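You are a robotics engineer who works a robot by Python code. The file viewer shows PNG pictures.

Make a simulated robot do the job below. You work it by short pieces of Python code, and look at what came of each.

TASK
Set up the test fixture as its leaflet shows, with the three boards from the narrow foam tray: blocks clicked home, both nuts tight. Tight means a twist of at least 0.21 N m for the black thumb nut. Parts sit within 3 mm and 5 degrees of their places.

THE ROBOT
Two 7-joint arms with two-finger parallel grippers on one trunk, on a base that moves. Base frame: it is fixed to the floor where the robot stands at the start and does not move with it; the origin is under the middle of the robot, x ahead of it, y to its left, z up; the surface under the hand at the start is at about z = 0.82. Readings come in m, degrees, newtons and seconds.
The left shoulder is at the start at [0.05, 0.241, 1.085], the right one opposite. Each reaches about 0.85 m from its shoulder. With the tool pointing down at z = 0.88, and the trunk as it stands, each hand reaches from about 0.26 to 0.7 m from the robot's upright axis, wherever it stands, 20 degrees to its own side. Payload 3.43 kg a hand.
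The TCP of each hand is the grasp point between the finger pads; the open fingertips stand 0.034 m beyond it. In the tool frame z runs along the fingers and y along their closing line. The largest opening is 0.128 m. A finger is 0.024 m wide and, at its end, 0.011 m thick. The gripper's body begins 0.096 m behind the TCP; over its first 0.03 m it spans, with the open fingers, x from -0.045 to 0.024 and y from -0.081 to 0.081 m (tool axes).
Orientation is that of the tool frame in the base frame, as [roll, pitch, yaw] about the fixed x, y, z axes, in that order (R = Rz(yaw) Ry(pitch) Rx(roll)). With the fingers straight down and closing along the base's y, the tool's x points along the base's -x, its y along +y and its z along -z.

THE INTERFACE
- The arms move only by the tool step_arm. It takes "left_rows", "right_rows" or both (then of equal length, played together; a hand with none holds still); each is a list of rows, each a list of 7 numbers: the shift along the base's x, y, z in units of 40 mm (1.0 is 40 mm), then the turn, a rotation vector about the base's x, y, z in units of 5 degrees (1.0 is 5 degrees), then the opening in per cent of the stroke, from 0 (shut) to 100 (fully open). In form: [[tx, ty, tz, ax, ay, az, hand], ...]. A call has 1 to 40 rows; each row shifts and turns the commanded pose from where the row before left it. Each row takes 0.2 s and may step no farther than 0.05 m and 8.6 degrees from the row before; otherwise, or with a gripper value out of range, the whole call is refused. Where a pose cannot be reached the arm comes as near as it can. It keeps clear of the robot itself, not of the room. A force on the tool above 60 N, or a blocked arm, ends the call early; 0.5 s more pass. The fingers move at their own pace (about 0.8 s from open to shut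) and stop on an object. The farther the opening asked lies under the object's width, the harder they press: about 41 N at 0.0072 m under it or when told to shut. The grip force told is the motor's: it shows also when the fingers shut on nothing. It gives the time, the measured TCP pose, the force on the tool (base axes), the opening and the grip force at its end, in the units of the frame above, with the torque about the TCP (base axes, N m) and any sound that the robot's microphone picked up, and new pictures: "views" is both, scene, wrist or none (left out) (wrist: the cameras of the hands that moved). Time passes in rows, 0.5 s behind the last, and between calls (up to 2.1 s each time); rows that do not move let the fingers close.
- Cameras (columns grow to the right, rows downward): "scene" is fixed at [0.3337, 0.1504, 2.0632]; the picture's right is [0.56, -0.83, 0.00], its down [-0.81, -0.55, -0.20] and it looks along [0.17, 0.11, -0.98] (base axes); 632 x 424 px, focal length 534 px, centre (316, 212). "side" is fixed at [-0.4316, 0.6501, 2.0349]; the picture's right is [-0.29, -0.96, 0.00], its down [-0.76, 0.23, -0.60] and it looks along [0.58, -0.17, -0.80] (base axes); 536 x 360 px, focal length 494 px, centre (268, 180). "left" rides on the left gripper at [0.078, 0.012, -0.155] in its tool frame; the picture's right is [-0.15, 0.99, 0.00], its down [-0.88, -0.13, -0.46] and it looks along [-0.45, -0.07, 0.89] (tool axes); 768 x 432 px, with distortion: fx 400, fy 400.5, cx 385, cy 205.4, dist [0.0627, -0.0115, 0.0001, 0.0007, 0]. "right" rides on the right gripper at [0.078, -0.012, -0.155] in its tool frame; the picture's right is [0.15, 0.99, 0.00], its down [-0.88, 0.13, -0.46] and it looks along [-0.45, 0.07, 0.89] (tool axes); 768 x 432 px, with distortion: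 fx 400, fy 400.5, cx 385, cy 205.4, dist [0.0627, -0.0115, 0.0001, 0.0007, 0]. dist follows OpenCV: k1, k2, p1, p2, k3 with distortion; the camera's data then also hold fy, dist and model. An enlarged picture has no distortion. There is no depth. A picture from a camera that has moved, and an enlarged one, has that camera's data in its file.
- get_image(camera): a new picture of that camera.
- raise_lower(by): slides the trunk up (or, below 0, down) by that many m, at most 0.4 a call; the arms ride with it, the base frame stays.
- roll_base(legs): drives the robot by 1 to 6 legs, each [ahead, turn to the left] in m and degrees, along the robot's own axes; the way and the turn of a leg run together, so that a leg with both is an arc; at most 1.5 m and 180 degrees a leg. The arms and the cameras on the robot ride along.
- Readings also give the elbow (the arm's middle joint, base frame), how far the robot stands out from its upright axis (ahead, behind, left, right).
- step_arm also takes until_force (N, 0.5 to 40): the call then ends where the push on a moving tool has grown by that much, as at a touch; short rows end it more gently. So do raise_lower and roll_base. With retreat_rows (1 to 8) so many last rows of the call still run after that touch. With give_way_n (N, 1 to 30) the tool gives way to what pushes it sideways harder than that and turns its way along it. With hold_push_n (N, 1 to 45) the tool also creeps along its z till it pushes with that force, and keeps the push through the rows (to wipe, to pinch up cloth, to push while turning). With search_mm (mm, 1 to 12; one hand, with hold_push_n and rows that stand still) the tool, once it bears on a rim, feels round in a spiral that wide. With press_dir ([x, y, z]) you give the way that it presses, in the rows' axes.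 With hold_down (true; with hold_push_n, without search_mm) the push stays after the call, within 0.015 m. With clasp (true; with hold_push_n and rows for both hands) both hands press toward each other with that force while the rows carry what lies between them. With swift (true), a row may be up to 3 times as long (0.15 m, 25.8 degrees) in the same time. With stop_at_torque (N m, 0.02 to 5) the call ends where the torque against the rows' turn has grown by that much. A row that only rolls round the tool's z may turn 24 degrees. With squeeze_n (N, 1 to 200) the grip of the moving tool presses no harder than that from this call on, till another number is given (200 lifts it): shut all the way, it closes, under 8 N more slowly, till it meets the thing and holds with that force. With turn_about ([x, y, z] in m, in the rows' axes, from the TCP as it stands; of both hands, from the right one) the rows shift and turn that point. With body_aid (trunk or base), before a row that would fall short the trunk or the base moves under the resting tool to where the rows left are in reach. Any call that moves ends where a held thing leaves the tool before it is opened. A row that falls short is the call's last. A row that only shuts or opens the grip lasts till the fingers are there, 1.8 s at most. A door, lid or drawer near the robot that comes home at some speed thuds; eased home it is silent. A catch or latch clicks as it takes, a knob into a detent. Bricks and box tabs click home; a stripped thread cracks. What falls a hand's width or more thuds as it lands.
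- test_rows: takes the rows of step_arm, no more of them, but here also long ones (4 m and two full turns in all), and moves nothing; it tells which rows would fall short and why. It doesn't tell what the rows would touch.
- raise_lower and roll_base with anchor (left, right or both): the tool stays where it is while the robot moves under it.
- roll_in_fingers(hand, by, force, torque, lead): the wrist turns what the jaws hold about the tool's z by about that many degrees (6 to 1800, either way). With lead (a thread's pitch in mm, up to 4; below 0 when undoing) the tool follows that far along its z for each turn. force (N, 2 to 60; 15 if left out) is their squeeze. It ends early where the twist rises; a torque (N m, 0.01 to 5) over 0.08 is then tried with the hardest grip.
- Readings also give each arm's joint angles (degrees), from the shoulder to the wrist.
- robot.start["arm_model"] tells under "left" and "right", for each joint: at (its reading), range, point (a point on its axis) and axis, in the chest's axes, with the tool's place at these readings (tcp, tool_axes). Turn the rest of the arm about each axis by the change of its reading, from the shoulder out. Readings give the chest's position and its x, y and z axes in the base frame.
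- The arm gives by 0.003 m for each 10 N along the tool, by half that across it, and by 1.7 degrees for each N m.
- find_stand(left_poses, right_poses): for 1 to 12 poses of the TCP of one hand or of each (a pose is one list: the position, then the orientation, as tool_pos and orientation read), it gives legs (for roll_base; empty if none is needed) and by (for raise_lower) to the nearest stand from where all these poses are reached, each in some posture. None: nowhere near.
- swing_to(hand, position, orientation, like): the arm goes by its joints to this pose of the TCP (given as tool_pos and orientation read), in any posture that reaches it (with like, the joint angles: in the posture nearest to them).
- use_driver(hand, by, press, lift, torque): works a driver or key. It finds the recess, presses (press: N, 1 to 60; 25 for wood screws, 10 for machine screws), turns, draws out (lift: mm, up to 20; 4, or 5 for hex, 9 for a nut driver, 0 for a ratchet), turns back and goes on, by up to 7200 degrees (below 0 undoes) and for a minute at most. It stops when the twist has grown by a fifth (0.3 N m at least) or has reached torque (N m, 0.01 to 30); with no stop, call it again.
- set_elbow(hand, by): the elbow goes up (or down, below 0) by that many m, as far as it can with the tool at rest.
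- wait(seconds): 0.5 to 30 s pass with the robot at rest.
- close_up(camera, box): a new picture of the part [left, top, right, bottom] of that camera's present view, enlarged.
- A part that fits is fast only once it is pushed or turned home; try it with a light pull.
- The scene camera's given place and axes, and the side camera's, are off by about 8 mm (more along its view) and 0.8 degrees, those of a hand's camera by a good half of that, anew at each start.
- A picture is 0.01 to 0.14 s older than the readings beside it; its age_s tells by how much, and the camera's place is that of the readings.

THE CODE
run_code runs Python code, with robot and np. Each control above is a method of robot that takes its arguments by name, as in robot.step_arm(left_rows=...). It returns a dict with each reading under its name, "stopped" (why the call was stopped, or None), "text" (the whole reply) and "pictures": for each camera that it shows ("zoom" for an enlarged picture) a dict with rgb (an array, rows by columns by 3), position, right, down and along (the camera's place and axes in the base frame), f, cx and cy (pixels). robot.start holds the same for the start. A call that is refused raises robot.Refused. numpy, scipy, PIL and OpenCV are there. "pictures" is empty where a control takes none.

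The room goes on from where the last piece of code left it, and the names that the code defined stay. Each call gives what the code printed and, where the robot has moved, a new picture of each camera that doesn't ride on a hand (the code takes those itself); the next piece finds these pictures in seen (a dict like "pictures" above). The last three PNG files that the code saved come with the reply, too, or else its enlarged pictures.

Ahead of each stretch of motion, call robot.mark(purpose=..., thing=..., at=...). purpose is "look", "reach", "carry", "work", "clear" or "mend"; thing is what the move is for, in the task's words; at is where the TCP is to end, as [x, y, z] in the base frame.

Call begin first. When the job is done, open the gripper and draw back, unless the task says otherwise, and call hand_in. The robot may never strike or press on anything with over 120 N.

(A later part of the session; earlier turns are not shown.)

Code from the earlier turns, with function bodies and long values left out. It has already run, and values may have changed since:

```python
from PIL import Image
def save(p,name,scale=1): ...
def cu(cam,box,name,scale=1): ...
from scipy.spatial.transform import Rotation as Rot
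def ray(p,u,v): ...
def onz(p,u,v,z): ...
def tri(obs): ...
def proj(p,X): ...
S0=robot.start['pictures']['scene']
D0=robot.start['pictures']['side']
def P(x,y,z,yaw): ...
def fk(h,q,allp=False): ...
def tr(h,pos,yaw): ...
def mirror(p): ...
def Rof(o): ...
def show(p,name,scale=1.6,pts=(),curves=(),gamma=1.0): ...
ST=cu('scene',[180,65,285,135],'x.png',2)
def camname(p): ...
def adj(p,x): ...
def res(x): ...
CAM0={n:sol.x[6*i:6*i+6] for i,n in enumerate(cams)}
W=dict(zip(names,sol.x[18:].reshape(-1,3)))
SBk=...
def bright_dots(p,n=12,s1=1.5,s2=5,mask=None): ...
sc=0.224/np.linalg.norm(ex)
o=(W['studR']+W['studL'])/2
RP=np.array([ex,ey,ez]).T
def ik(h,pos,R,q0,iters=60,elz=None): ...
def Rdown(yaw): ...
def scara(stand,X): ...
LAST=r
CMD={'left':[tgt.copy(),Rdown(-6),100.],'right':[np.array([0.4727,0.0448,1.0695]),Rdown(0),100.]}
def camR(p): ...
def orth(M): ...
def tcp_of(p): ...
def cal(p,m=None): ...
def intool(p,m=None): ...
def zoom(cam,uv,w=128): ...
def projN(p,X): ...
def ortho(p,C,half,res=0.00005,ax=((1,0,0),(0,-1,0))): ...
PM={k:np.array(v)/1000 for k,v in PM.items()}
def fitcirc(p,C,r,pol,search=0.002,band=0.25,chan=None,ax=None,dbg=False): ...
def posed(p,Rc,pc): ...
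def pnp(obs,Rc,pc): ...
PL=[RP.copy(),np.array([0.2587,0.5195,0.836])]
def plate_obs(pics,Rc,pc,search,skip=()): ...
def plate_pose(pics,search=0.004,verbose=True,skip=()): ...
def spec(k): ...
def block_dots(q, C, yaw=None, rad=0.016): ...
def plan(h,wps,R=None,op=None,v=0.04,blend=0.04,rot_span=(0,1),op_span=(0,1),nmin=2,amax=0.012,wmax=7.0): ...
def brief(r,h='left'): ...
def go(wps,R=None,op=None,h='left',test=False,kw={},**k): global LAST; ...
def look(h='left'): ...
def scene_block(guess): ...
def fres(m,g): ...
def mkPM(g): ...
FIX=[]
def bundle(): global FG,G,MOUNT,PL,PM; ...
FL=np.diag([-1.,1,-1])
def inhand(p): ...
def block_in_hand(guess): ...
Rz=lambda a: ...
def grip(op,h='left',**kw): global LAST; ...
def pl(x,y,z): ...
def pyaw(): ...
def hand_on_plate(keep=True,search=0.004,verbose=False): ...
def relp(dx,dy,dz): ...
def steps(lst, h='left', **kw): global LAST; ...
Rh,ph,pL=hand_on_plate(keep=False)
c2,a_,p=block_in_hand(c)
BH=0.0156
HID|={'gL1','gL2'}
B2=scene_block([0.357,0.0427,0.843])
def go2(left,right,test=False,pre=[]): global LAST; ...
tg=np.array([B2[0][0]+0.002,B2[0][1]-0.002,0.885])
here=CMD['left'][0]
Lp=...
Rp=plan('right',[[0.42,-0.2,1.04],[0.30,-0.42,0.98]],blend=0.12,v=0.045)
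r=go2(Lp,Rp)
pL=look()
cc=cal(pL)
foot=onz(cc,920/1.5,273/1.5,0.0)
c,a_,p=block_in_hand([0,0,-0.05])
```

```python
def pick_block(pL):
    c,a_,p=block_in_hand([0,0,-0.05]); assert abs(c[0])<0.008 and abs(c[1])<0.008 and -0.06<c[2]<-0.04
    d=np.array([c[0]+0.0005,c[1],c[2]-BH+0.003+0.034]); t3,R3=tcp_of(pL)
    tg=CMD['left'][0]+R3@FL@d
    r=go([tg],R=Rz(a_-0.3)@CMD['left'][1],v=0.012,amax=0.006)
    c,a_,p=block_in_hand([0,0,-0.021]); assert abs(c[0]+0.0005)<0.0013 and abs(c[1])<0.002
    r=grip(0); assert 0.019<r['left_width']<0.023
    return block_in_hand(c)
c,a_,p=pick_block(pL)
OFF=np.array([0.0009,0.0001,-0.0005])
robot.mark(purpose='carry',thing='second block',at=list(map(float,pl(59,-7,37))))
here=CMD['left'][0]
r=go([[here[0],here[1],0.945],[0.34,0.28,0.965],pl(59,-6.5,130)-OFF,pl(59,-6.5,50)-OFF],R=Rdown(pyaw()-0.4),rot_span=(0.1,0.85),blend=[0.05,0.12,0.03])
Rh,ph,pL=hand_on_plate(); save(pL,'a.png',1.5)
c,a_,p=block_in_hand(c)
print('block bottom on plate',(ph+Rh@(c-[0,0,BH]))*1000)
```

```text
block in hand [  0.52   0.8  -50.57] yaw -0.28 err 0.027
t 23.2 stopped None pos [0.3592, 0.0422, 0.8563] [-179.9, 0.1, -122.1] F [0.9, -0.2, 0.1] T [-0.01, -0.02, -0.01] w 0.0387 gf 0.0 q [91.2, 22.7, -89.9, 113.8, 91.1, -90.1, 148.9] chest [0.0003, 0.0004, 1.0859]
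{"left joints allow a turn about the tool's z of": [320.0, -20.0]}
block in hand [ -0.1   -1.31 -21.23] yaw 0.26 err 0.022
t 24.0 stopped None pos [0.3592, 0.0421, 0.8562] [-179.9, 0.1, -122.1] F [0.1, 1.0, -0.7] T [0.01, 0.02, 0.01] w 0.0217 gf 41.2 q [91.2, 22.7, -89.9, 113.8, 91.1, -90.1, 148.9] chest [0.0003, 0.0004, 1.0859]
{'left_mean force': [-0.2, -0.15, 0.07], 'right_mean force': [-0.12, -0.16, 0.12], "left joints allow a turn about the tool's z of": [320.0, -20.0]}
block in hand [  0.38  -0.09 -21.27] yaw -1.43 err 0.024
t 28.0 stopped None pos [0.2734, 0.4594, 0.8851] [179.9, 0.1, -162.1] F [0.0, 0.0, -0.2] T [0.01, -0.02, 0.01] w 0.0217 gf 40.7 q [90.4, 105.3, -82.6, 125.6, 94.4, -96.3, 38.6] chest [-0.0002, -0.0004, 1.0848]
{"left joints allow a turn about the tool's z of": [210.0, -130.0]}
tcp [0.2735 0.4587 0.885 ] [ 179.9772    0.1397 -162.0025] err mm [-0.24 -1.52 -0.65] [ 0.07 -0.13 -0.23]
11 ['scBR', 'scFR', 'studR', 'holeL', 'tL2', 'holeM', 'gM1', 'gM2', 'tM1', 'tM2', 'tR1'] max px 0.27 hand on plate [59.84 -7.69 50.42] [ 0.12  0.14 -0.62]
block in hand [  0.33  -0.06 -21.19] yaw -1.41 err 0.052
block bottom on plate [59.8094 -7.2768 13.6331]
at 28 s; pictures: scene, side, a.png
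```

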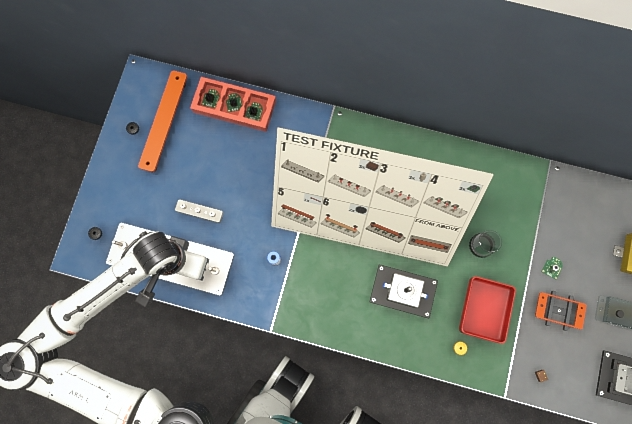

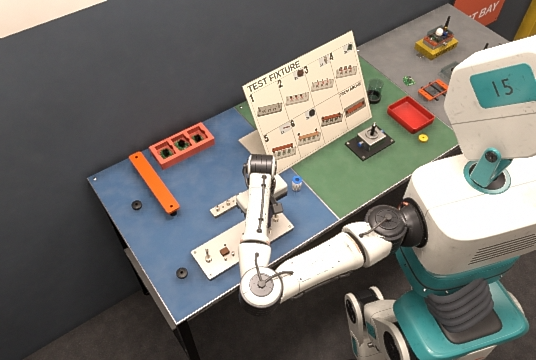

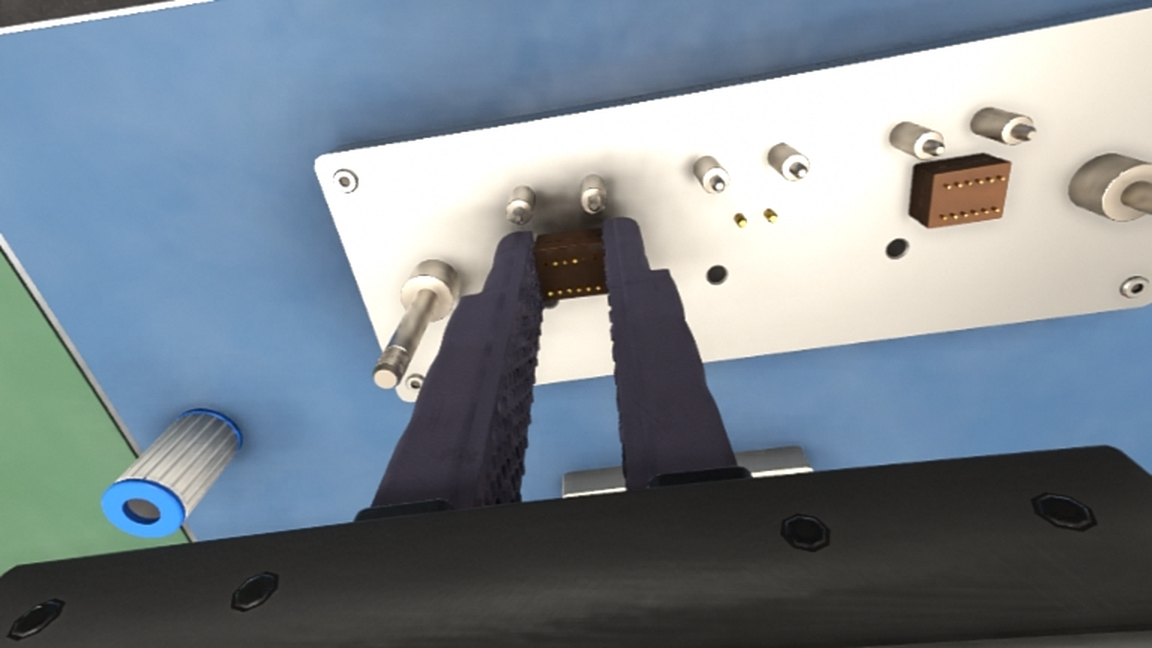

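```python
def hyaw(Rh): return Rot.from_matrix(Rh@Rz(-90)).as_rotvec(degrees=True)
def block_state(c):
    Rh,ph,pL=hand_on_plate(keep=False); c2,a2,p=block_in_hand(c); b=(ph+Rh@(c2-[0,0,BH]))*1000; y=hyaw(Rh)[2]+a2
    print('-> block bottom',np.round(b,2),'yaw %.2f'%y); return b,y,p
b=(ph+Rh@(c-[0,0,BH]))*1000; dx,dy,dz,da=59-b[0],-7-b[1],7.5-b[2],-(hyaw(Rh)[2]+a_)
robot.mark(purpose='work',thing='second block',at=list(map(float,pl(59,-7,37))))
r=steps([(dx*.55,dy*.55,dz*.5,da*.55),(dx*.45,dy*.45,dz*.5,da*.45)])
b,y,p=block_state(c)
if np.hypot(59-b[0],-7-b[1])<0.5:
    dx,dy=(59-b[0])*.7,(-7-b[1])*.7; n=6
    r=steps([(dx,dy,-1,0)]+[(0,0,-(b[2]-0.5)/n,0)]*n,until_force=6)
    b,y,p=block_state(c)
show(p,'b.png',1.0,gamma=0.7)
```

```text
t 28.8 stopped None pos [0.2728, 0.4609, 0.8791] [179.8, 0.1, -159.9] F [0.1, -0.1, 0.4] T [0.01, -0.01, 0.0] w 0.0217 gf 40.7 q [89.7, 105.4, -83.3, 125.5, 93.7, -95.2, 40.4] chest [-0.0002, -0.0004, 1.0848]
{"left joints allow a turn about the tool's z of": [210.0, -130.0]}
tcp [0.2752 0.4603 0.8808] [ 179.96      0.0675 -159.9225] err mm [ 1.45 -0.77  1.28] [ 0.06 -0.05 -0.18]
13 ['scBL', 'scBR', 'scFR', 'studR', 'holeL', 'tL2', 'holeM', 'gM1', 'gM2', 'tM1', 'tM2', 'tR1', 'tR2'] max px 0.39 hand on plate [58.93 -7.   44.15] [0.09 0.18 1.39]
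block in hand [  0.34  -0.06 -21.22] yaw -1.41 err 0.048
-> block bottom [58.86 -6.6   7.34] yaw -0.02
t 30.4 stopped None pos [0.2737, 0.462, 0.8727] [179.8, 0.1, -159.9] F [1.1, 0.5, -0.2] T [0.02, 0.02, 0.01] w 0.0217 gf 41.1 q [89.0, 105.5, -84.1, 125.7, 93.0, -93.8, 40.3] chest [-0.0002, -0.0004, 1.0848]
{"left joints allow a turn about the tool's z of": [210.0, -130.0]}
tcp [0.2738 0.4602 0.8733] [ 179.9011    0.0572 -159.8976] err mm [ 0.29 -0.72  1.59] [ 0.11 -0.02 -0.16]
11 ['scBR', 'scFR', 'studR', 'holeL', 'tL2', 'holeM', 'gM1', 'gM2', 'tM1', 'tM2', 'tR2'] max px 0.28 hand on plate [59.23 -6.9  37.51] [0.07 0.18 1.38]
block in hand [  0.35  -0.06 -21.23] yaw -1.40 err 0.053
-> block bottom [59.16 -6.51  0.68] yaw -0.02
at 30 s; pictures: scene, side, b.png
```

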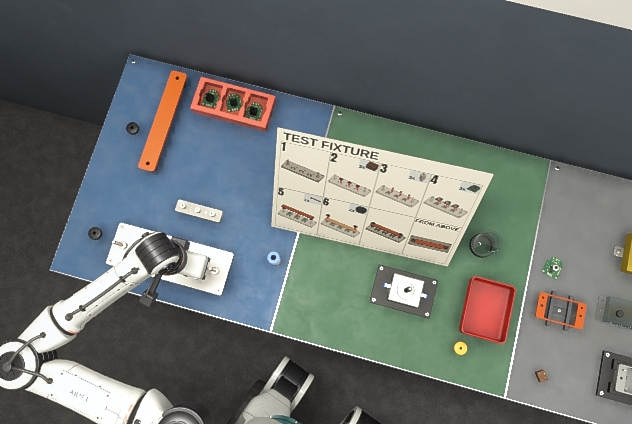

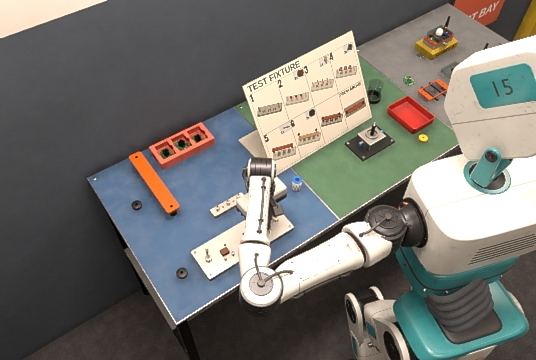

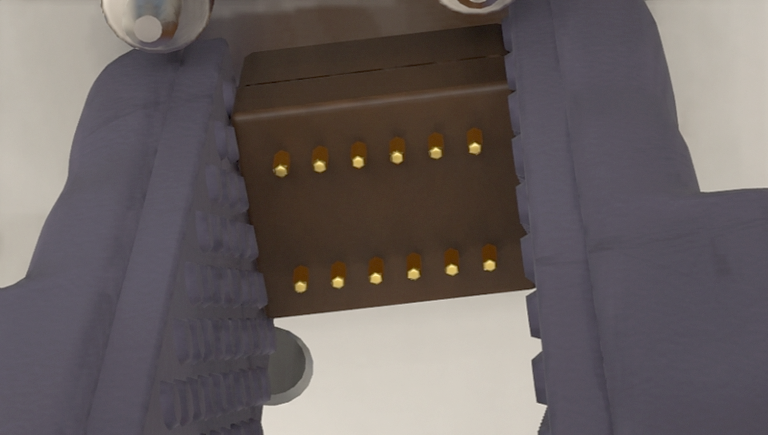

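```python
r=steps([(0,-.2,-1.2,0)]+[(0,0,-1.2,0)]*4,until_force=20)
b,y,p=block_state(c)
if r.get('heard'):
    r=steps([(0,0,2.5,0),(0,0,2.5,0),(0,0,1.6,0),(0,0,0.6,0),(0,0,0,0),(0,0,0,0)])
    b,y,p=block_state(c)
show(p,'b.png',1.0,gamma=0.7)
```

```text
t 31.6 stopped None pos [0.2738, 0.4604, 0.8697] [-179.9, 0.6, -159.9] F [-0.9, 2.5, 12.2] T [-0.07, -0.1, -0.03] w 0.0217 gf 41.1 q [88.7, 106.0, -84.3, 126.0, 92.6, -93.0, 40.1] chest [-0.0007, -0.0009, 1.085]
{"left joints allow a turn about the tool's z of": [210.0, -130.0], 'heard': 'snap'}
tcp [0.2753 0.4601 0.8724] [-179.8608    0.5735 -159.9321] err mm [ 2.02 -0.73  6.75] [ 0.07 -0.59 -0.19]
10 ['scBR', 'scFR', 'studR', 'holeL', 'tL2', 'holeM', 'gM1', 'gM2', 'tM1', 'tM2'] max px 0.21 hand on plate [59.01 -7.32 36.33] [0.58 0.04 1.41]
block in hand [  0.31  -0.07 -21.15] yaw -1.44 err 0.052
-> block bottom [59.04 -6.64 -0.41] yaw -0.03
t 32.9 stopped None pos [0.2738, 0.4606, 0.8698] [-179.6, 0.4, -160.0] F [0.7, -1.6, -4.9] T [-0.17, -0.26, 0.0] w 0.0217 gf 41.2 q [88.7, 106.1, -84.1, 125.8, 93.1, -93.0, 39.8] chest [0.0001, -0.0002, 1.0848]
{'left_mean force': [1.1, -2.35, -6.17], 'right_mean force': [0.06, -0.16, -0.18], "left joints allow a turn about the tool's z of": [210.0, -130.0]}
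tcp [0.2743 0.4615 0.8713] [-179.5265    0.365  -159.9829] err mm [ 1.01  0.66 -1.56] [-0.32 -0.51 -0.24]
12 ['scBR', 'scFR', 'studR', 'holeL', 'tL2', 'holeM', 'gM1', 'gM2', 'tM1', 'tM2', 'tR1', 'tR2'] max px 0.27 hand on plate [58.81 -7.21 36.34] [ 0.39 -0.31  1.33]
block in hand [  0.36  -0.14 -21.3 ] yaw -1.55 err 0.059
-> block bottom [59.14 -6.59 -0.56] yaw -0.22
at 33 s; pictures: scene, side, b.png
```

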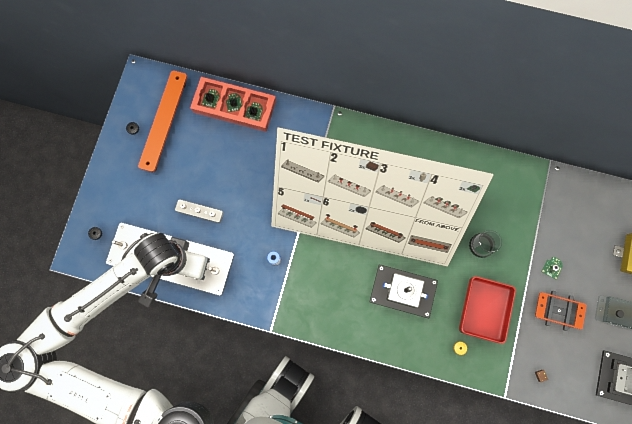

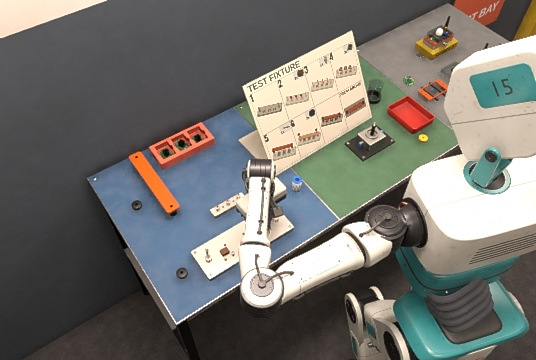

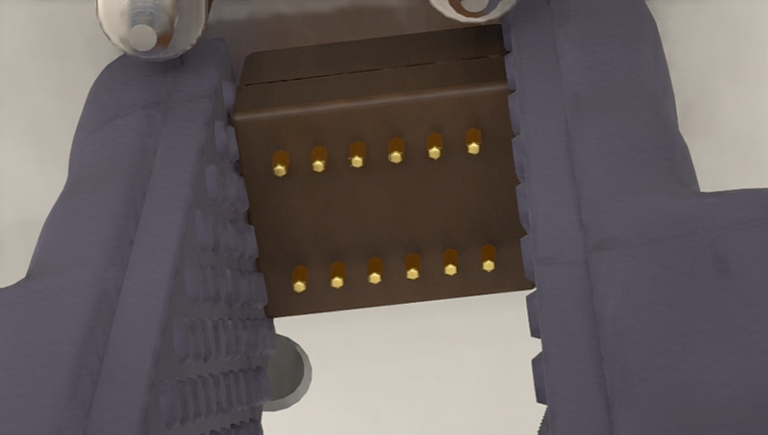

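```python
HID|={'gR1','gR2'}
bundle()
def scene_true(p):
    _,Rc,pc,obs=FIX[0]; return posed(p,PL[0]@SC[0],PL[1]+PL[0]@SC[1])
# scene camera against the plate, plus the second block's measured place
ob=[(p_,uv,PM[k]) for k,p_,uv,_ in FIX[0][3]]
SC=pnp(ob,FIX[0][1],FIX[0][2])[:2]; q=scene_true(S0); print(q['position'],q['along'])
for p_,g in zip(SBk,[(0.277,0.712),(0.36,0.042),(0.513,-0.32)]): print(block_dots(scene_true(p_),[*g,0.8346],rad=0.02))
def w2b(X): return PL[1]+PL[0]@(RP.T@(X-o)*sc)
for k in ['pinL','pinM','pinR','barFar','barNear','nut1','nut2','bdM_top','trayFL']: print(k,w2b(W[k]))
q=scene_true(ST); zb=0.8315
BD={'L':[(276,469),(422,502.5),(443,350),(401.5,311)],'M':[(589.5,551),None,(689,378),(632.5,360)],'R':[(798,631.5),(945.5,662),(961,508),(918.5,469)]}
for k,v in BD.items(): print(k,[onz(q,a[0]/2,a[1]/2,zb)[:2] if a else None for a in v])
a,b_,h,t=[onz(q,a[0]/2,a[1]/2,zb) for a in BD['R']]; e1=(b_-a)/np.linalg.norm(b_-a); e2=np.cross([0,0,1],e1); m=(a+b_)/2
print('board: small holes apart',np.linalg.norm(b_-a),'big',(h-m)@e1,(h-m)@e2,'top',(t-m)@e1,(t-m)@e2)
SBd=[zoom('scene',uv,42) for uv in ((210,98),(233,103),(255,111))]
Image.fromarray(np.hstack([x['rgb'][:,110:520] for x in SBd])).save('a.png')
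DBd=[zoom('side',uv,36) for uv in ((168,151),(182,143),(197,136))]
Image.fromarray((255*(np.hstack([x['rgb'][:,70:470] for x in DBd])/255.)**.6).astype(np.uint8)).save('b.png')
```

```text
0 rms 0.04 [ 0.2  -0.34  0.15] [-0.05  0.02  0.01]
1 rms 0.07 [ 0.11  0.13 -0.73] [-0.1  -0.09  0.01]
2 rms 0.09 [-0.29  0.75  0.68] [0.05 0.07 0.  ]
3 rms 0.06 [-0.54 -1.07 -0.81] [ 0.03 -0.02 -0.06]
4 rms 0.06 [0.51 0.41 0.65] [0.06 0.06 0.01]
5 rms 0.09
6 rms 0.14
G [  2.02  63.    10.48  13.5   -3.01  -7.     6.    -0.01 -26.    22.
  -0.01]
mount [-0.0034  0.0017  0.0053] [0.3264 0.1036 0.1543] [0.0117 0.0006 0.012  0.0041]
plate [0.262  0.5184 0.8352] 18.64080936873343
[0.3401 0.1463 2.0611] [ 0.1604  0.1216 -0.9795]
(array([0.2772, 0.7124, 0.8346]), np.float64(-6.080307563392643), np.float64(0.9997397734794762), np.float64(4.2583243687152605e-05))
(array([0.3597, 0.041 , 0.8346]), np.float64(58.13843093138093), np.float64(1.0007392250091913), np.float64(3.877992165665211e-05))
(array([ 0.5125, -0.3214,  0.8346]), np.float64(-37.411709603306726), np.float64(0.9998381137406637), np.float64(3.1660030639643795e-05))
pinL [0.3786 0.564  0.8574]
pinM [0.3902 0.53   0.8569]
pinR [0.4016 0.4959 0.857 ]
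barFar [0.6262 0.7626 0.857 ]
barNear [0.414  0.6908 0.857 ]
nut1 [0.2111 0.7016 0.8341]
nut2 [0.4662 0.7885 0.8341]
bdM_top [0.6728 0.6349 0.8316]
trayFL [0.5832 0.6938 0.849 ]
L [array([0.6124, 0.6819]), array([0.6231, 0.6527]), array([0.6524, 0.6688]), array([0.6546, 0.6809])]
M [array([0.6335, 0.6181]), None, array([0.6754, 0.6231]), array([0.6722, 0.6351])]
R [array([0.6429, 0.5726]), array([0.6542, 0.5438]), array([0.6831, 0.5603]), array([0.6852, 0.5725])]
board: small holes apart 0.030869783826706514 big 0.010620604509665049 0.03295082570112202 top 0.00011995741031908777 0.03933770702843739
at 33 s; pictures: a.png, b.png
```

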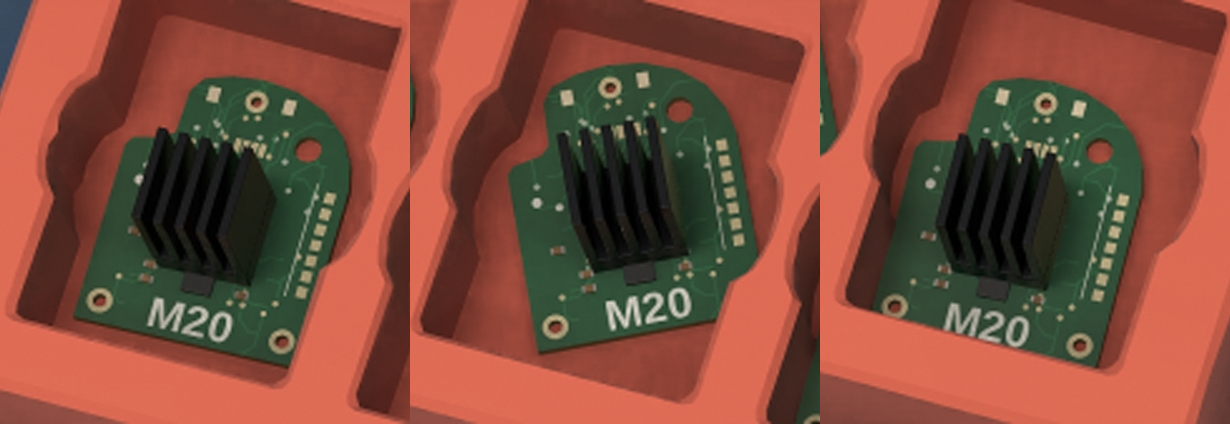

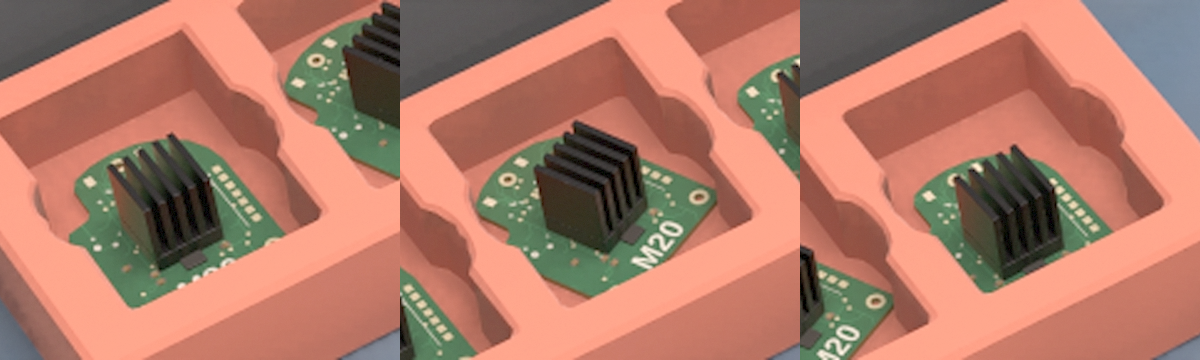

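```python
K={'sL':(*pl(-62,-1,0)[:2],.895),'sM':(*pl(0,-1,0)[:2],.895),'sR':(*pl(62,-1,0)[:2],.895),'kM':(*pl(-3,-7,0)[:2],.872),'pL':(*pl(-112,0,0)[:2],.925),'pR':(*pl(112,0,0)[:2],.925),'bL':(.6347,.6735,.895),'bM':(.6567,.619,.895),'bR':(.6653,.5648,.895),'bar':(.520,.7267,.885),'n2':(.4662,.7885,.87),'n1':(.211,.7016,.857),'B3':(.5125,-.3214,.857)}
for st in [(0.13,0,-28),(0.13,0,0),(0.14,0,0),(.15,-.02,0),(.17,-.03,0),(.19,-.04,3),(.19,-.04,-20),(.22,-.04,8),(.23,-.02,10),(.24,-.02,12),(.25,-.02,14),(.25,-.01,16),(.22,0,10),(.23,0,12)]:
    print(st,'u0=%.3f'%(st[0]*.942+st[1]*.335),' '.join('%s %.3f/%d'%(k,*scara(st,v)) for k,v in K.items()))
def marg(st,keys):
    m=[]
    for k in keys:
        D,j=scara(st,K[k]); m+=[(D-0.226)*1000,(0.611-D)*1000,(147-j)*3,(j+23)*3]
    return min(m)
import itertools
for keys in (['sL','sM','sR','kM','bL','bM','bR'],['sL','sM','bL','bM','bar','n2','pL'],['sR','bR','kM'],['sR','bR','kM','sM','bM']):
  for um in (0.17,0.2,0.23):
    best=max(((marg((x,y,h),keys),x,y,h) for x in np.arange(0.1,0.3,0.005) for y in np.arange(-0.1,0.06,0.01) for h in range(-10,24,2) if x*.942+y*.335<=um))
    print(keys,um,np.round(best,3))
```

```text
(0.13, 0, -28) u0=0.122 sL 0.393/177 sM 0.333/181 sR 0.274/184 kM 0.332/183 pL 0.446/171 pR 0.236/184 bL 0.598/97 bM 0.569/102 bR 0.535/104 bar 0.587/114 n2 0.626/105 n1 0.518/161 B3 0.558/-10
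(0.13, 0, 0) u0=0.122 sL 0.344/137 sM 0.292/137 sR 0.245/133 kM 0.289/138 pL 0.394/135 pR 0.221/125 bL 0.629/47 bM 0.610/45 bR 0.585/53 bar 0.594/72 n2 0.618/66 n1 0.462/129 B3 0.653/-55
(0.14, 0, 0) u0=0.132 sL 0.343/139 sM 0.290/139 sR 0.241/135 kM 0.286/140 pL 0.393/137 pR 0.216/128 bL 0.622/47 bM 0.602/52 bR 0.577/56 bar 0.588/75 n2 0.614/66 n1 0.461/131 B3 0.648/-56
(0.15, -0.02, 0) u0=0.135 sL 0.361/139 sM 0.307/140 sR 0.256/138 kM 0.304/141 pL 0.411/136 pR 0.228/132 bL 0.629/49 bM 0.608/51 bR 0.580/58 bar 0.600/72 n2 0.627/68 n1 0.481/129 B3 0.626/-56
(0.17, -0.03, 0) u0=0.150 sL 0.369/141 sM 0.313/143 sR 0.260/142 kM 0.311/145 pL 0.421/138 pR 0.229/138 bL 0.623/51 bM 0.599/57 bR 0.571/62 bar 0.598/75 n2 0.628/70 n1 0.491/130 B3 0.608/-51
(0.19, -0.04, 3) u0=0.166 sL 0.377/139 sM 0.320/141 sR 0.266/141 kM 0.318/142 pL 0.428/135 pR 0.233/137 bL 0.624/49 bM 0.599/55 bR 0.570/61 bar 0.601/71 n2 0.632/68 n1 0.499/127 B3 0.597/-48
(0.19, -0.04, -20) u0=0.166 sL 0.417/170 sM 0.357/176 sR 0.296/180 kM 0.356/177 pL 0.471/164 pR 0.255/182 bL 0.596/94 bM 0.564/99 bR 0.527/102 bar 0.593/107 n2 0.637/100 n1 0.543/152 B3 0.527/-14
(0.22, -0.04, 8) u0=0.194 sL 0.374/135 sM 0.317/138 sR 0.262/138 kM 0.315/139 pL 0.426/131 pR 0.229/134 bL 0.616/45 bM 0.592/54 bR 0.562/58 bar 0.595/70 n2 0.627/64 n1 0.497/123 B3 0.595/-53
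(0.23, -0.02, 10) u0=0.210 sL 0.354/136 sM 0.297/138 sR 0.242/137 kM 0.294/139 pL 0.406/132 pR 0.210/133 bL 0.600/52 bM 0.577/55 bR 0.548/57 bar 0.576/73 n2 0.608/67 n1 0.476/124 B3 0.613/-69
(0.24, -0.02, 12) u0=0.219 sL 0.354/134 sM 0.296/136 sR 0.241/136 kM 0.294/138 pL 0.406/130 pR 0.210/131 bL 0.599/51 bM 0.575/54 bR 0.547/56 bar 0.575/71 n2 0.607/66 n1 0.476/123 B3 0.612/-71
(0.25, -0.02, 14) u0=0.229 sL 0.354/132 sM 0.296/134 sR 0.241/134 kM 0.294/136 pL 0.406/129 pR 0.209/129 bL 0.598/49 bM 0.575/52 bR 0.546/54 bar 0.575/70 n2 0.607/64 n1 0.477/121 B3 0.611/-73
(0.25, -0.01, 16) u0=0.232 sL 0.345/130 sM 0.288/131 sR 0.234/130 kM 0.285/133 pL 0.396/126 pR 0.204/125 bL 0.597/47 bM 0.574/49 bR 0.546/51 bar 0.571/67 n2 0.601/65 n1 0.467/119 B3 0.624/-75
(0.22, 0, 10) u0=0.207 sL 0.334/136 sM 0.278/137 sR 0.225/135 kM 0.275/139 pL 0.386/133 pR 0.196/129 bL 0.592/54 bM 0.571/55 bR 0.544/56 bar 0.564/74 n2 0.593/73 n1 0.456/126 B3 0.635/-69
(0.23, 0, 12) u0=0.217 sL 0.334/135 sM 0.278/136 sR 0.224/134 kM 0.275/137 pL 0.386/131 pR 0.195/127 bL 0.591/52 bM 0.569/53 bR 0.542/54 bar 0.563/73 n2 0.592/72 n1 0.456/124 B3 0.635/-71
['sL', 'sM', 'sR', 'kM', 'bL', 'bM', 'bR'] 0.17 [ 5.326  0.17  -0.     2.   ]
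['sL', 'sM', 'sR', 'kM', 'bL', 'bM', 'bR'] 0.2 [ 8.91  0.21 -0.01  8.  ]
['sL', 'sM', 'sR', 'kM', 'bL', 'bM', 'bR'] 0.23 [14.577  0.245 -0.02  12.   ]
['sL', 'sM', 'bL', 'bM', 'bar', 'n2', 'pL'] 0.17 [20.286  0.16   0.04   4.   ]
['sL', 'sM', 'bL', 'bM', 'bar', 'n2', 'pL'] 0.2 [25.828  0.195  0.03   8.   ]
['sL', 'sM', 'bL', 'bM', 'bar', 'n2', 'pL'] 0.23 [31.428  0.235  0.02  14.   ]
['sR', 'bR', 'kM'] 0.17 [32.183  0.19  -0.03   8.   ]
['sR', 'bR', 'kM'] 0.2 [37.793  0.23  -0.05  12.   ]
['sR', 'bR', 'kM'] 0.23 [44.731  0.26  -0.05  16.   ]
['sR', 'bR', 'kM', 'sM', 'bM'] 0.17 [15.494  0.185 -0.02   4.   ]
['sR', 'bR', 'kM', 'sM', 'bM'] 0.2 [21.781  0.215 -0.03   8.   ]
['sR', 'bR', 'kM', 'sM', 'bM'] 0.23 [26.241  0.25  -0.04  12.   ]
at 33 s; pictures: none, as the robot has not moved
```

```python
robot.mark(purpose='clear',thing='second block',at=list(map(float,CMD['left'][0])))
r=steps([(0,0,-1.2,0,24),(0,0,0,0,24)])
B3=np.array([0.5125,-0.3214,0.856])
robot.mark(purpose='reach',thing='third block',at=list(map(float,B3)))
here=CMD['left'][0]; tg=Rz(28)@(B3-[0.13,0,0]); tg[2]=0.975
r=go([[here[0],here[1],0.975],[0.39,0.25,0.975],tg],R=Rdown(-37.4+28),op=31,rot_span=(0.15,0.95),op_span=(0.3,0.6),blend=[0.035,0.12])
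def base_of(r): return np.array(r['robot x, y, heading'])
def drive(legs):
    global LAST
    b0=base_of(LAST); r=robot.roll_base(legs=legs); b1=base_of(r); LAST=r; brief(r); print('base',b1,r['stands out'])
    Rd=Rz(b1[2]-b0[2])
    for h in CMD: CMD[h][0]=Rd@(CMD[h][0]-[b0[0],b0[1],0])+[b1[0],b1[1],0]; CMD[h][1]=Rd@CMD[h][1]
    return r
if r:
    print('jar',tri([(scene_true(S0),490,241),(adj(D0,CAM0['side']),378.5,83)])[0])
    r=drive([[0.13,0],[0,-28]])
    pL=look(); save(pL,'a.png',1.5)
```

```text
t 33.8 stopped None pos [0.2732, 0.4627, 0.8721] [180.0, 0.3, -160.1] F [0.9, -0.7, 0.2] T [-0.04, -0.01, -0.01] w 0.0303 gf 0.0 q [88.7, 105.9, -83.9, 125.8, 93.0, -93.5, 39.9] chest [-0.0002, -0.0004, 1.0849]
{"left joints allow a turn about the tool's z of": [210.0, -130.0]}
t 38.5 stopped None pos [0.4885, -0.1033, 0.9748] [-180.0, -0.3, 170.7] F [0.2, 0.1, -0.2] T [0.02, -0.04, 0.02] w 0.0404 gf 0.0 q [102.6, -13.6, -83.0, 48.1, 96.8, -101.3, 53.8] chest [-0.0002, -0.0003, 1.0852]
{"left joints allow a turn about the tool's z of": [220.0, -120.0]}
jar [ 0.6848 -0.0646  0.9038]
t 45.1 stopped stopped in leg 2: the robot was blocked (the scanner: something stands in the base's way); the commanded pose is now the measured one pos [0.5445, -0.2782, 0.9762] [-179.9, -0.1, 148.9] F [0.1, 0.2, -0.4] T [-0.02, 0.01, -0.03] w 0.0404 gf 0.0 q [102.6, -13.5, -82.9, 48.4, 96.7, -101.2, 54.0] chest [0.1307, -0.0009, 1.0857]
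{'stops so far': 1, 'stopped in leg 2': "the robot was blocked (the scanner: something stands in the base's way); the commanded pose is now the measured one"}
base [  0.1284  -0.0001 -21.8   ] [0.536, 0.28, 0.302, 0.612]
tcp [ 0.5436 -0.2793  0.9759] [179.9457  -0.0851 148.863 ] err mm [-0.37 -0.74  0.87] [0.09 0.04 0.16]
at 45 s; pictures: scene, side, a.png
```

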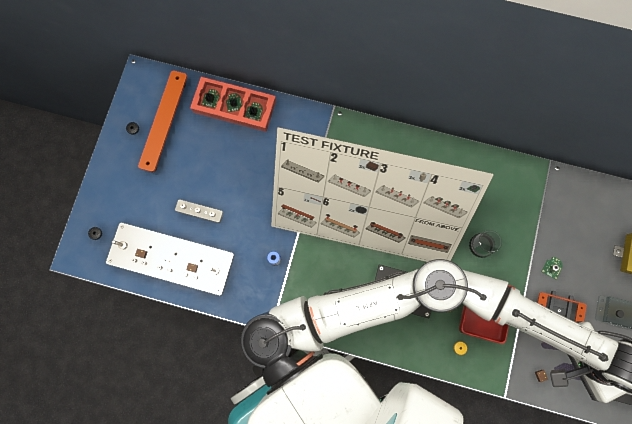

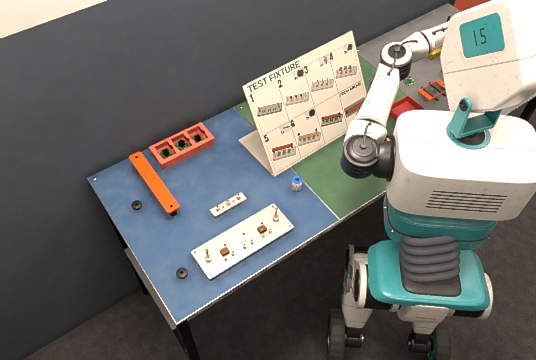

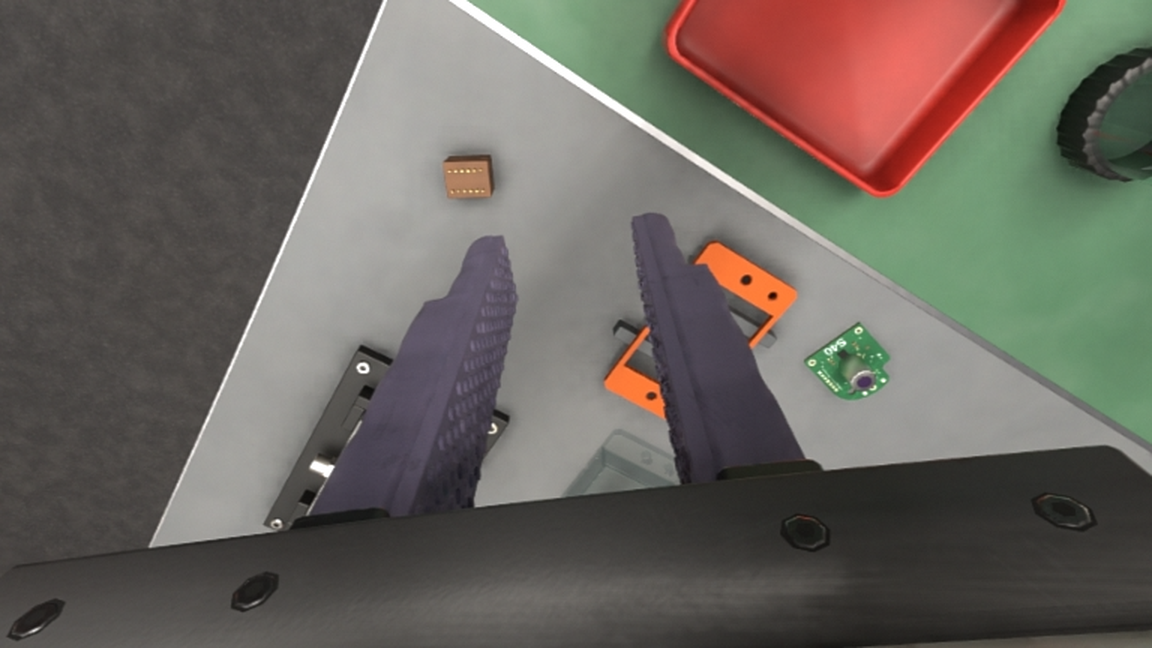

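```python
print(LAST['text'])
pR=robot.get_image(camera='right')['pictures']['right']; show(pR,'a.png',1.6,gamma=0.55)
DB3=robot.close_up(camera='side',box=[280,170,536,360])['pictures']['zoom']; show(DB3,'b.png',2.3,gamma=0.55)
SB3=robot.close_up(camera='scene',box=[200,300,400,424])['pictures']['zoom']; show(SB3,'c.png',1.8,gamma=0.6)
print(scara(base_of(LAST),B3))
```

```text
t: 45.1
left_tool_pos: [0.5445, -0.2782, 0.9762]
left_orientation: [-179.9, -0.1, 148.9]
left_force: [0.1, 0.2, -0.4]
left_ft_torque: [-0.02, 0.01, -0.03]
left_width: 0.0404
left_grasp_force: 0.0
left_joint angles: [102.6, -13.5, -82.9, 48.4, 96.7, -101.2, 54.0]
left_elbow: [0.4982, 0.0144, 1.1513]
right_tool_pos: [0.2509, -0.5013, 0.9801]
right_orientation: [-179.9, 0.0, 158.2]
right_force: [-1.1, 0.1, 0.9]
right_ft_torque: [0.01, 0.02, 0.0]
right_width: 0.1277
right_grasp_force: 0.0
right_joint angles: [106.8, 91.6, -79.1, 121.4, -75.1, 113.6, -147.1]
right_elbow: [-0.0223, -0.5336, 1.0925]
trunk travel left (down, up): [-0.256, 0.145]
robot x, y, heading: [0.1284, -0.0001, -21.8]
stands out: [0.536, 0.28, 0.302, 0.612]
chest position: [0.1307, -0.0009, 1.0857]
chest axes: [[0.9287, -0.3707, 0.0], [0.3707, 0.9287, 0.0], [0.0, 0.0, 1.0]]
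stops so far: 1
stopped in leg 2: the robot was blocked (the scanner: something stands in the base's way); the commanded pose is now the measured one
(np.float64(0.5820988954761169), np.float64(-21.776386559172813))
at 45 s; pictures: a.png, b.png, c.png
```

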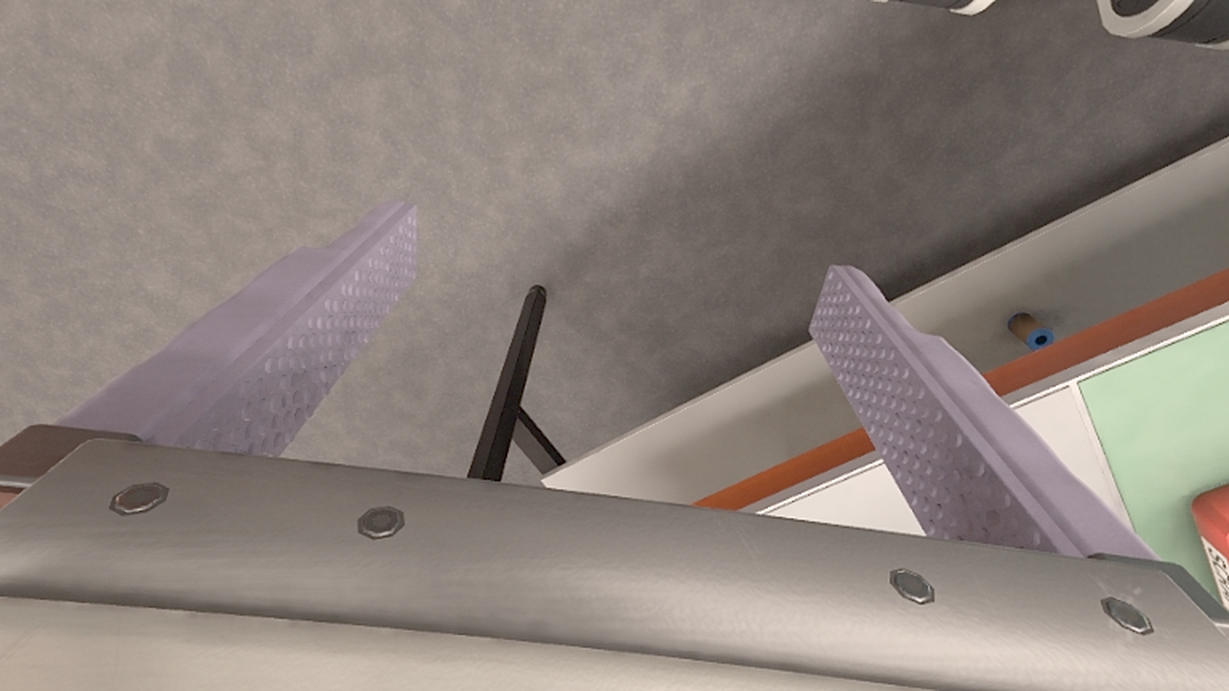

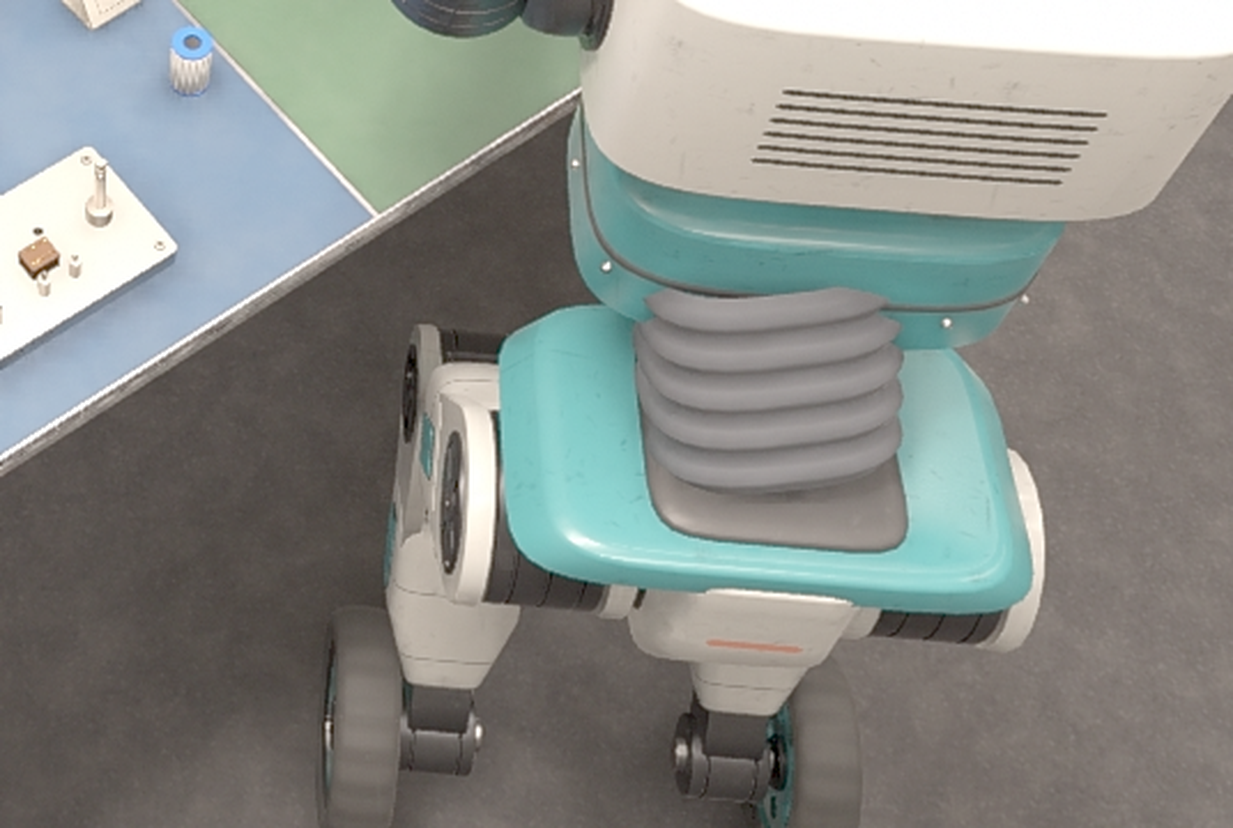

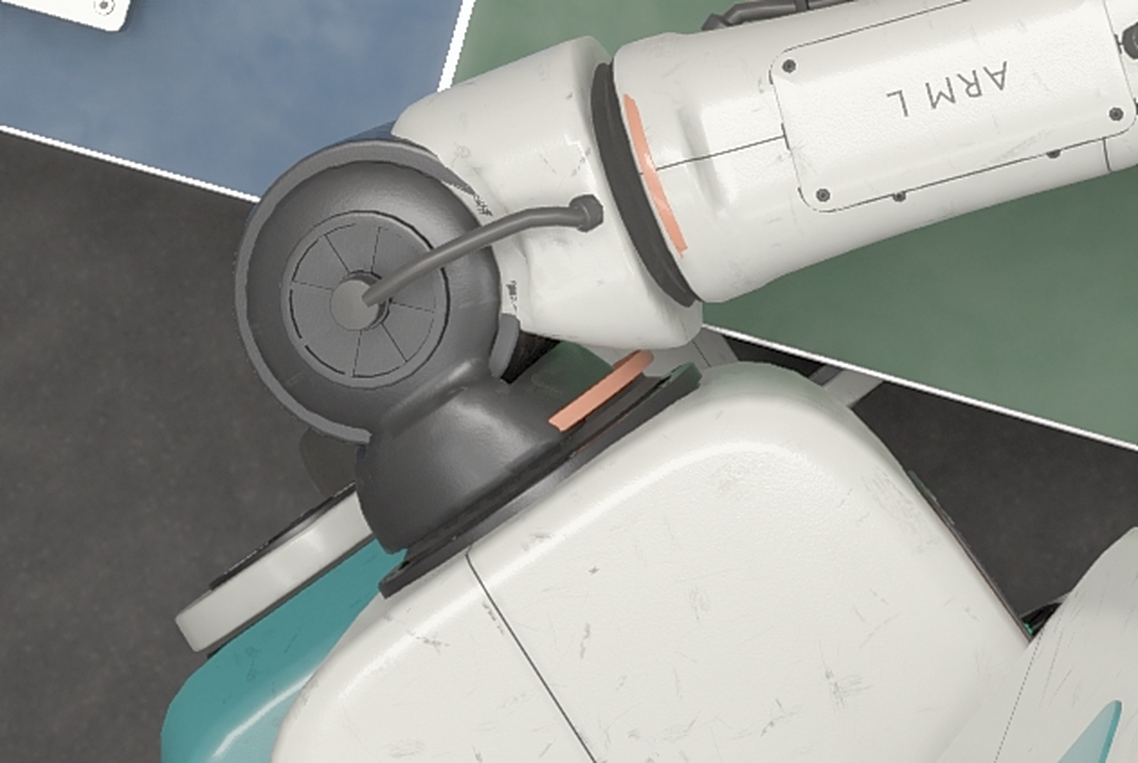

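```python
def uv_(X): return np.round([X[0]*.942+X[1]*.335,-X[0]*.335+X[1]*.942,X[2]],3)
print('foot',uv_(onz(pR,538/1.6,291/1.6,0)))
for z in (0.3,0.35,0.4,0.45,0.5,0.55): print(z,uv_(onz(pR,541/1.6,481/1.6,z)),uv_(onz(pR,1227/1.6,139/1.6,z)),uv_(onz(D0,60+277*300/1286,160+388*300/1286,z)))
for z in (0.35,0.39,0.43): print('knee',uv_(onz(pR,1110/1.6,36/1.6,z)),uv_(onz(DB3,418/2.3,325/2.3,z)))
print('edge',uv_(onz(pR,1077/1.6,383/1.6,0.82)))
p=robot.close_up(camera='right',box=[320,270,420,326])['pictures']['zoom']; show(p,'a.png',1.0,gamma=0.7)
pL=look(); t_,R_=tcp_of(pL); CMD['left'][0]=(t_+np.array(LAST['left_tool_pos']))/2; CMD['left'][1]=R_
g=FL@R_.T@(np.array([0.5125,-0.3214,0.835])-t_); c,a_,p=block_in_hand(g); Bw=t_+R_@FL@c; print(Bw)
tg=CMD['left'][0]+R_@FL@c+[0,0,0.05]; yw=Rot.from_matrix(R_@FL).as_euler('xyz',degrees=True)[2]+a_; print(tg,yw)
go([tg+[0,0,0.03],tg-[0,0,0.03]],R=Rdown(yw),test=True)
go([tg+[0,0,0.03],tg+[-0.005,-0.005,-0.03]],R=Rdown(yw),test=True)
go([tg+[0,0,0.03],tg+[-0.012,-0.008,-0.03]],R=Rdown(yw),test=True)
```

```text
foot [ 0.339 -0.911  0.   ]
0.3 [ 0.531 -1.004  0.3  ] [0.548 0.022 0.3  ] [0.923 0.648 0.3  ]
0.35 [ 0.5   -0.974  0.35 ] [ 0.515 -0.01   0.35 ] [0.891 0.651 0.35 ]
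0.4 [ 0.468 -0.945  0.4  ] [ 0.482 -0.042  0.4  ] [0.859 0.654 0.4  ]
0.45 [ 0.436 -0.916  0.45 ] [ 0.45  -0.074  0.45 ] [0.827 0.658 0.45 ]
0.5 [ 0.405 -0.887  0.5  ] [ 0.417 -0.106  0.5  ] [0.795 0.661 0.5  ]
0.55 [ 0.373 -0.857  0.55 ] [ 0.384 -0.138  0.55 ] [0.763 0.664 0.55 ]
knee [ 0.331 -0.091  0.35 ] [ 0.399 -0.064  0.35 ]
knee [ 0.314 -0.112  0.39 ] [ 0.385 -0.045  0.39 ]
knee [ 0.298 -0.134  0.43 ] [ 0.371 -0.025  0.43 ]
edge [ 0.307 -0.403  0.82 ]
tcp [ 0.5436 -0.2793  0.9759] [179.9457  -0.0851 148.863 ] err mm [-0.37 -0.74  0.87] [0.09 0.04 0.16]
block in hand [  -4.87  -53.34 -141.05] yaw -6.35 err 0.019
[ 0.5117 -0.3222  0.8348]
[ 0.5122 -0.3217  0.8849] -37.48417503036266
7 left hand would fall short: row 3, 4, 5 (row 3: the arm would meet the robot's body; short by 0.008 m and 0.0 degrees; no clear posture reaches the last pose from here; it does with the base 0.1 m ahead and 0.0 to the left; it does with the tool turned by [-12.0, 9.0, 0.0] degrees about the base axes; with body_aid the robot looks for a place from which the rows are in reach)
7 left hand would fall short: row 3, 4, 5 (row 3: the arm would meet the robot's body; short by 0.01 m and 0.0 degrees; no clear posture reaches the last pose from here; it does with the base 0.1 m ahead and 0.0 to the left; it does with the tool turned by [-12.0, 9.0, 0.0] degrees about the base axes; with body_aid the robot looks for a place from which the rows are in reach)
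7 left hand would fall short: row 3, 4, 5 (row 3: the arm would meet the robot's body; short by 0.01 m and 0.0 degrees; no clear posture reaches the last pose from here; it does with the base 0.1 m ahead and 0.0 to the left; it does with the tool turned by [-12.0, 9.0, 0.0] degrees about the base axes; with body_aid the robot looks for a place from which the rows are in reach)
at 45 s; pictures: scene, side, a.png
```

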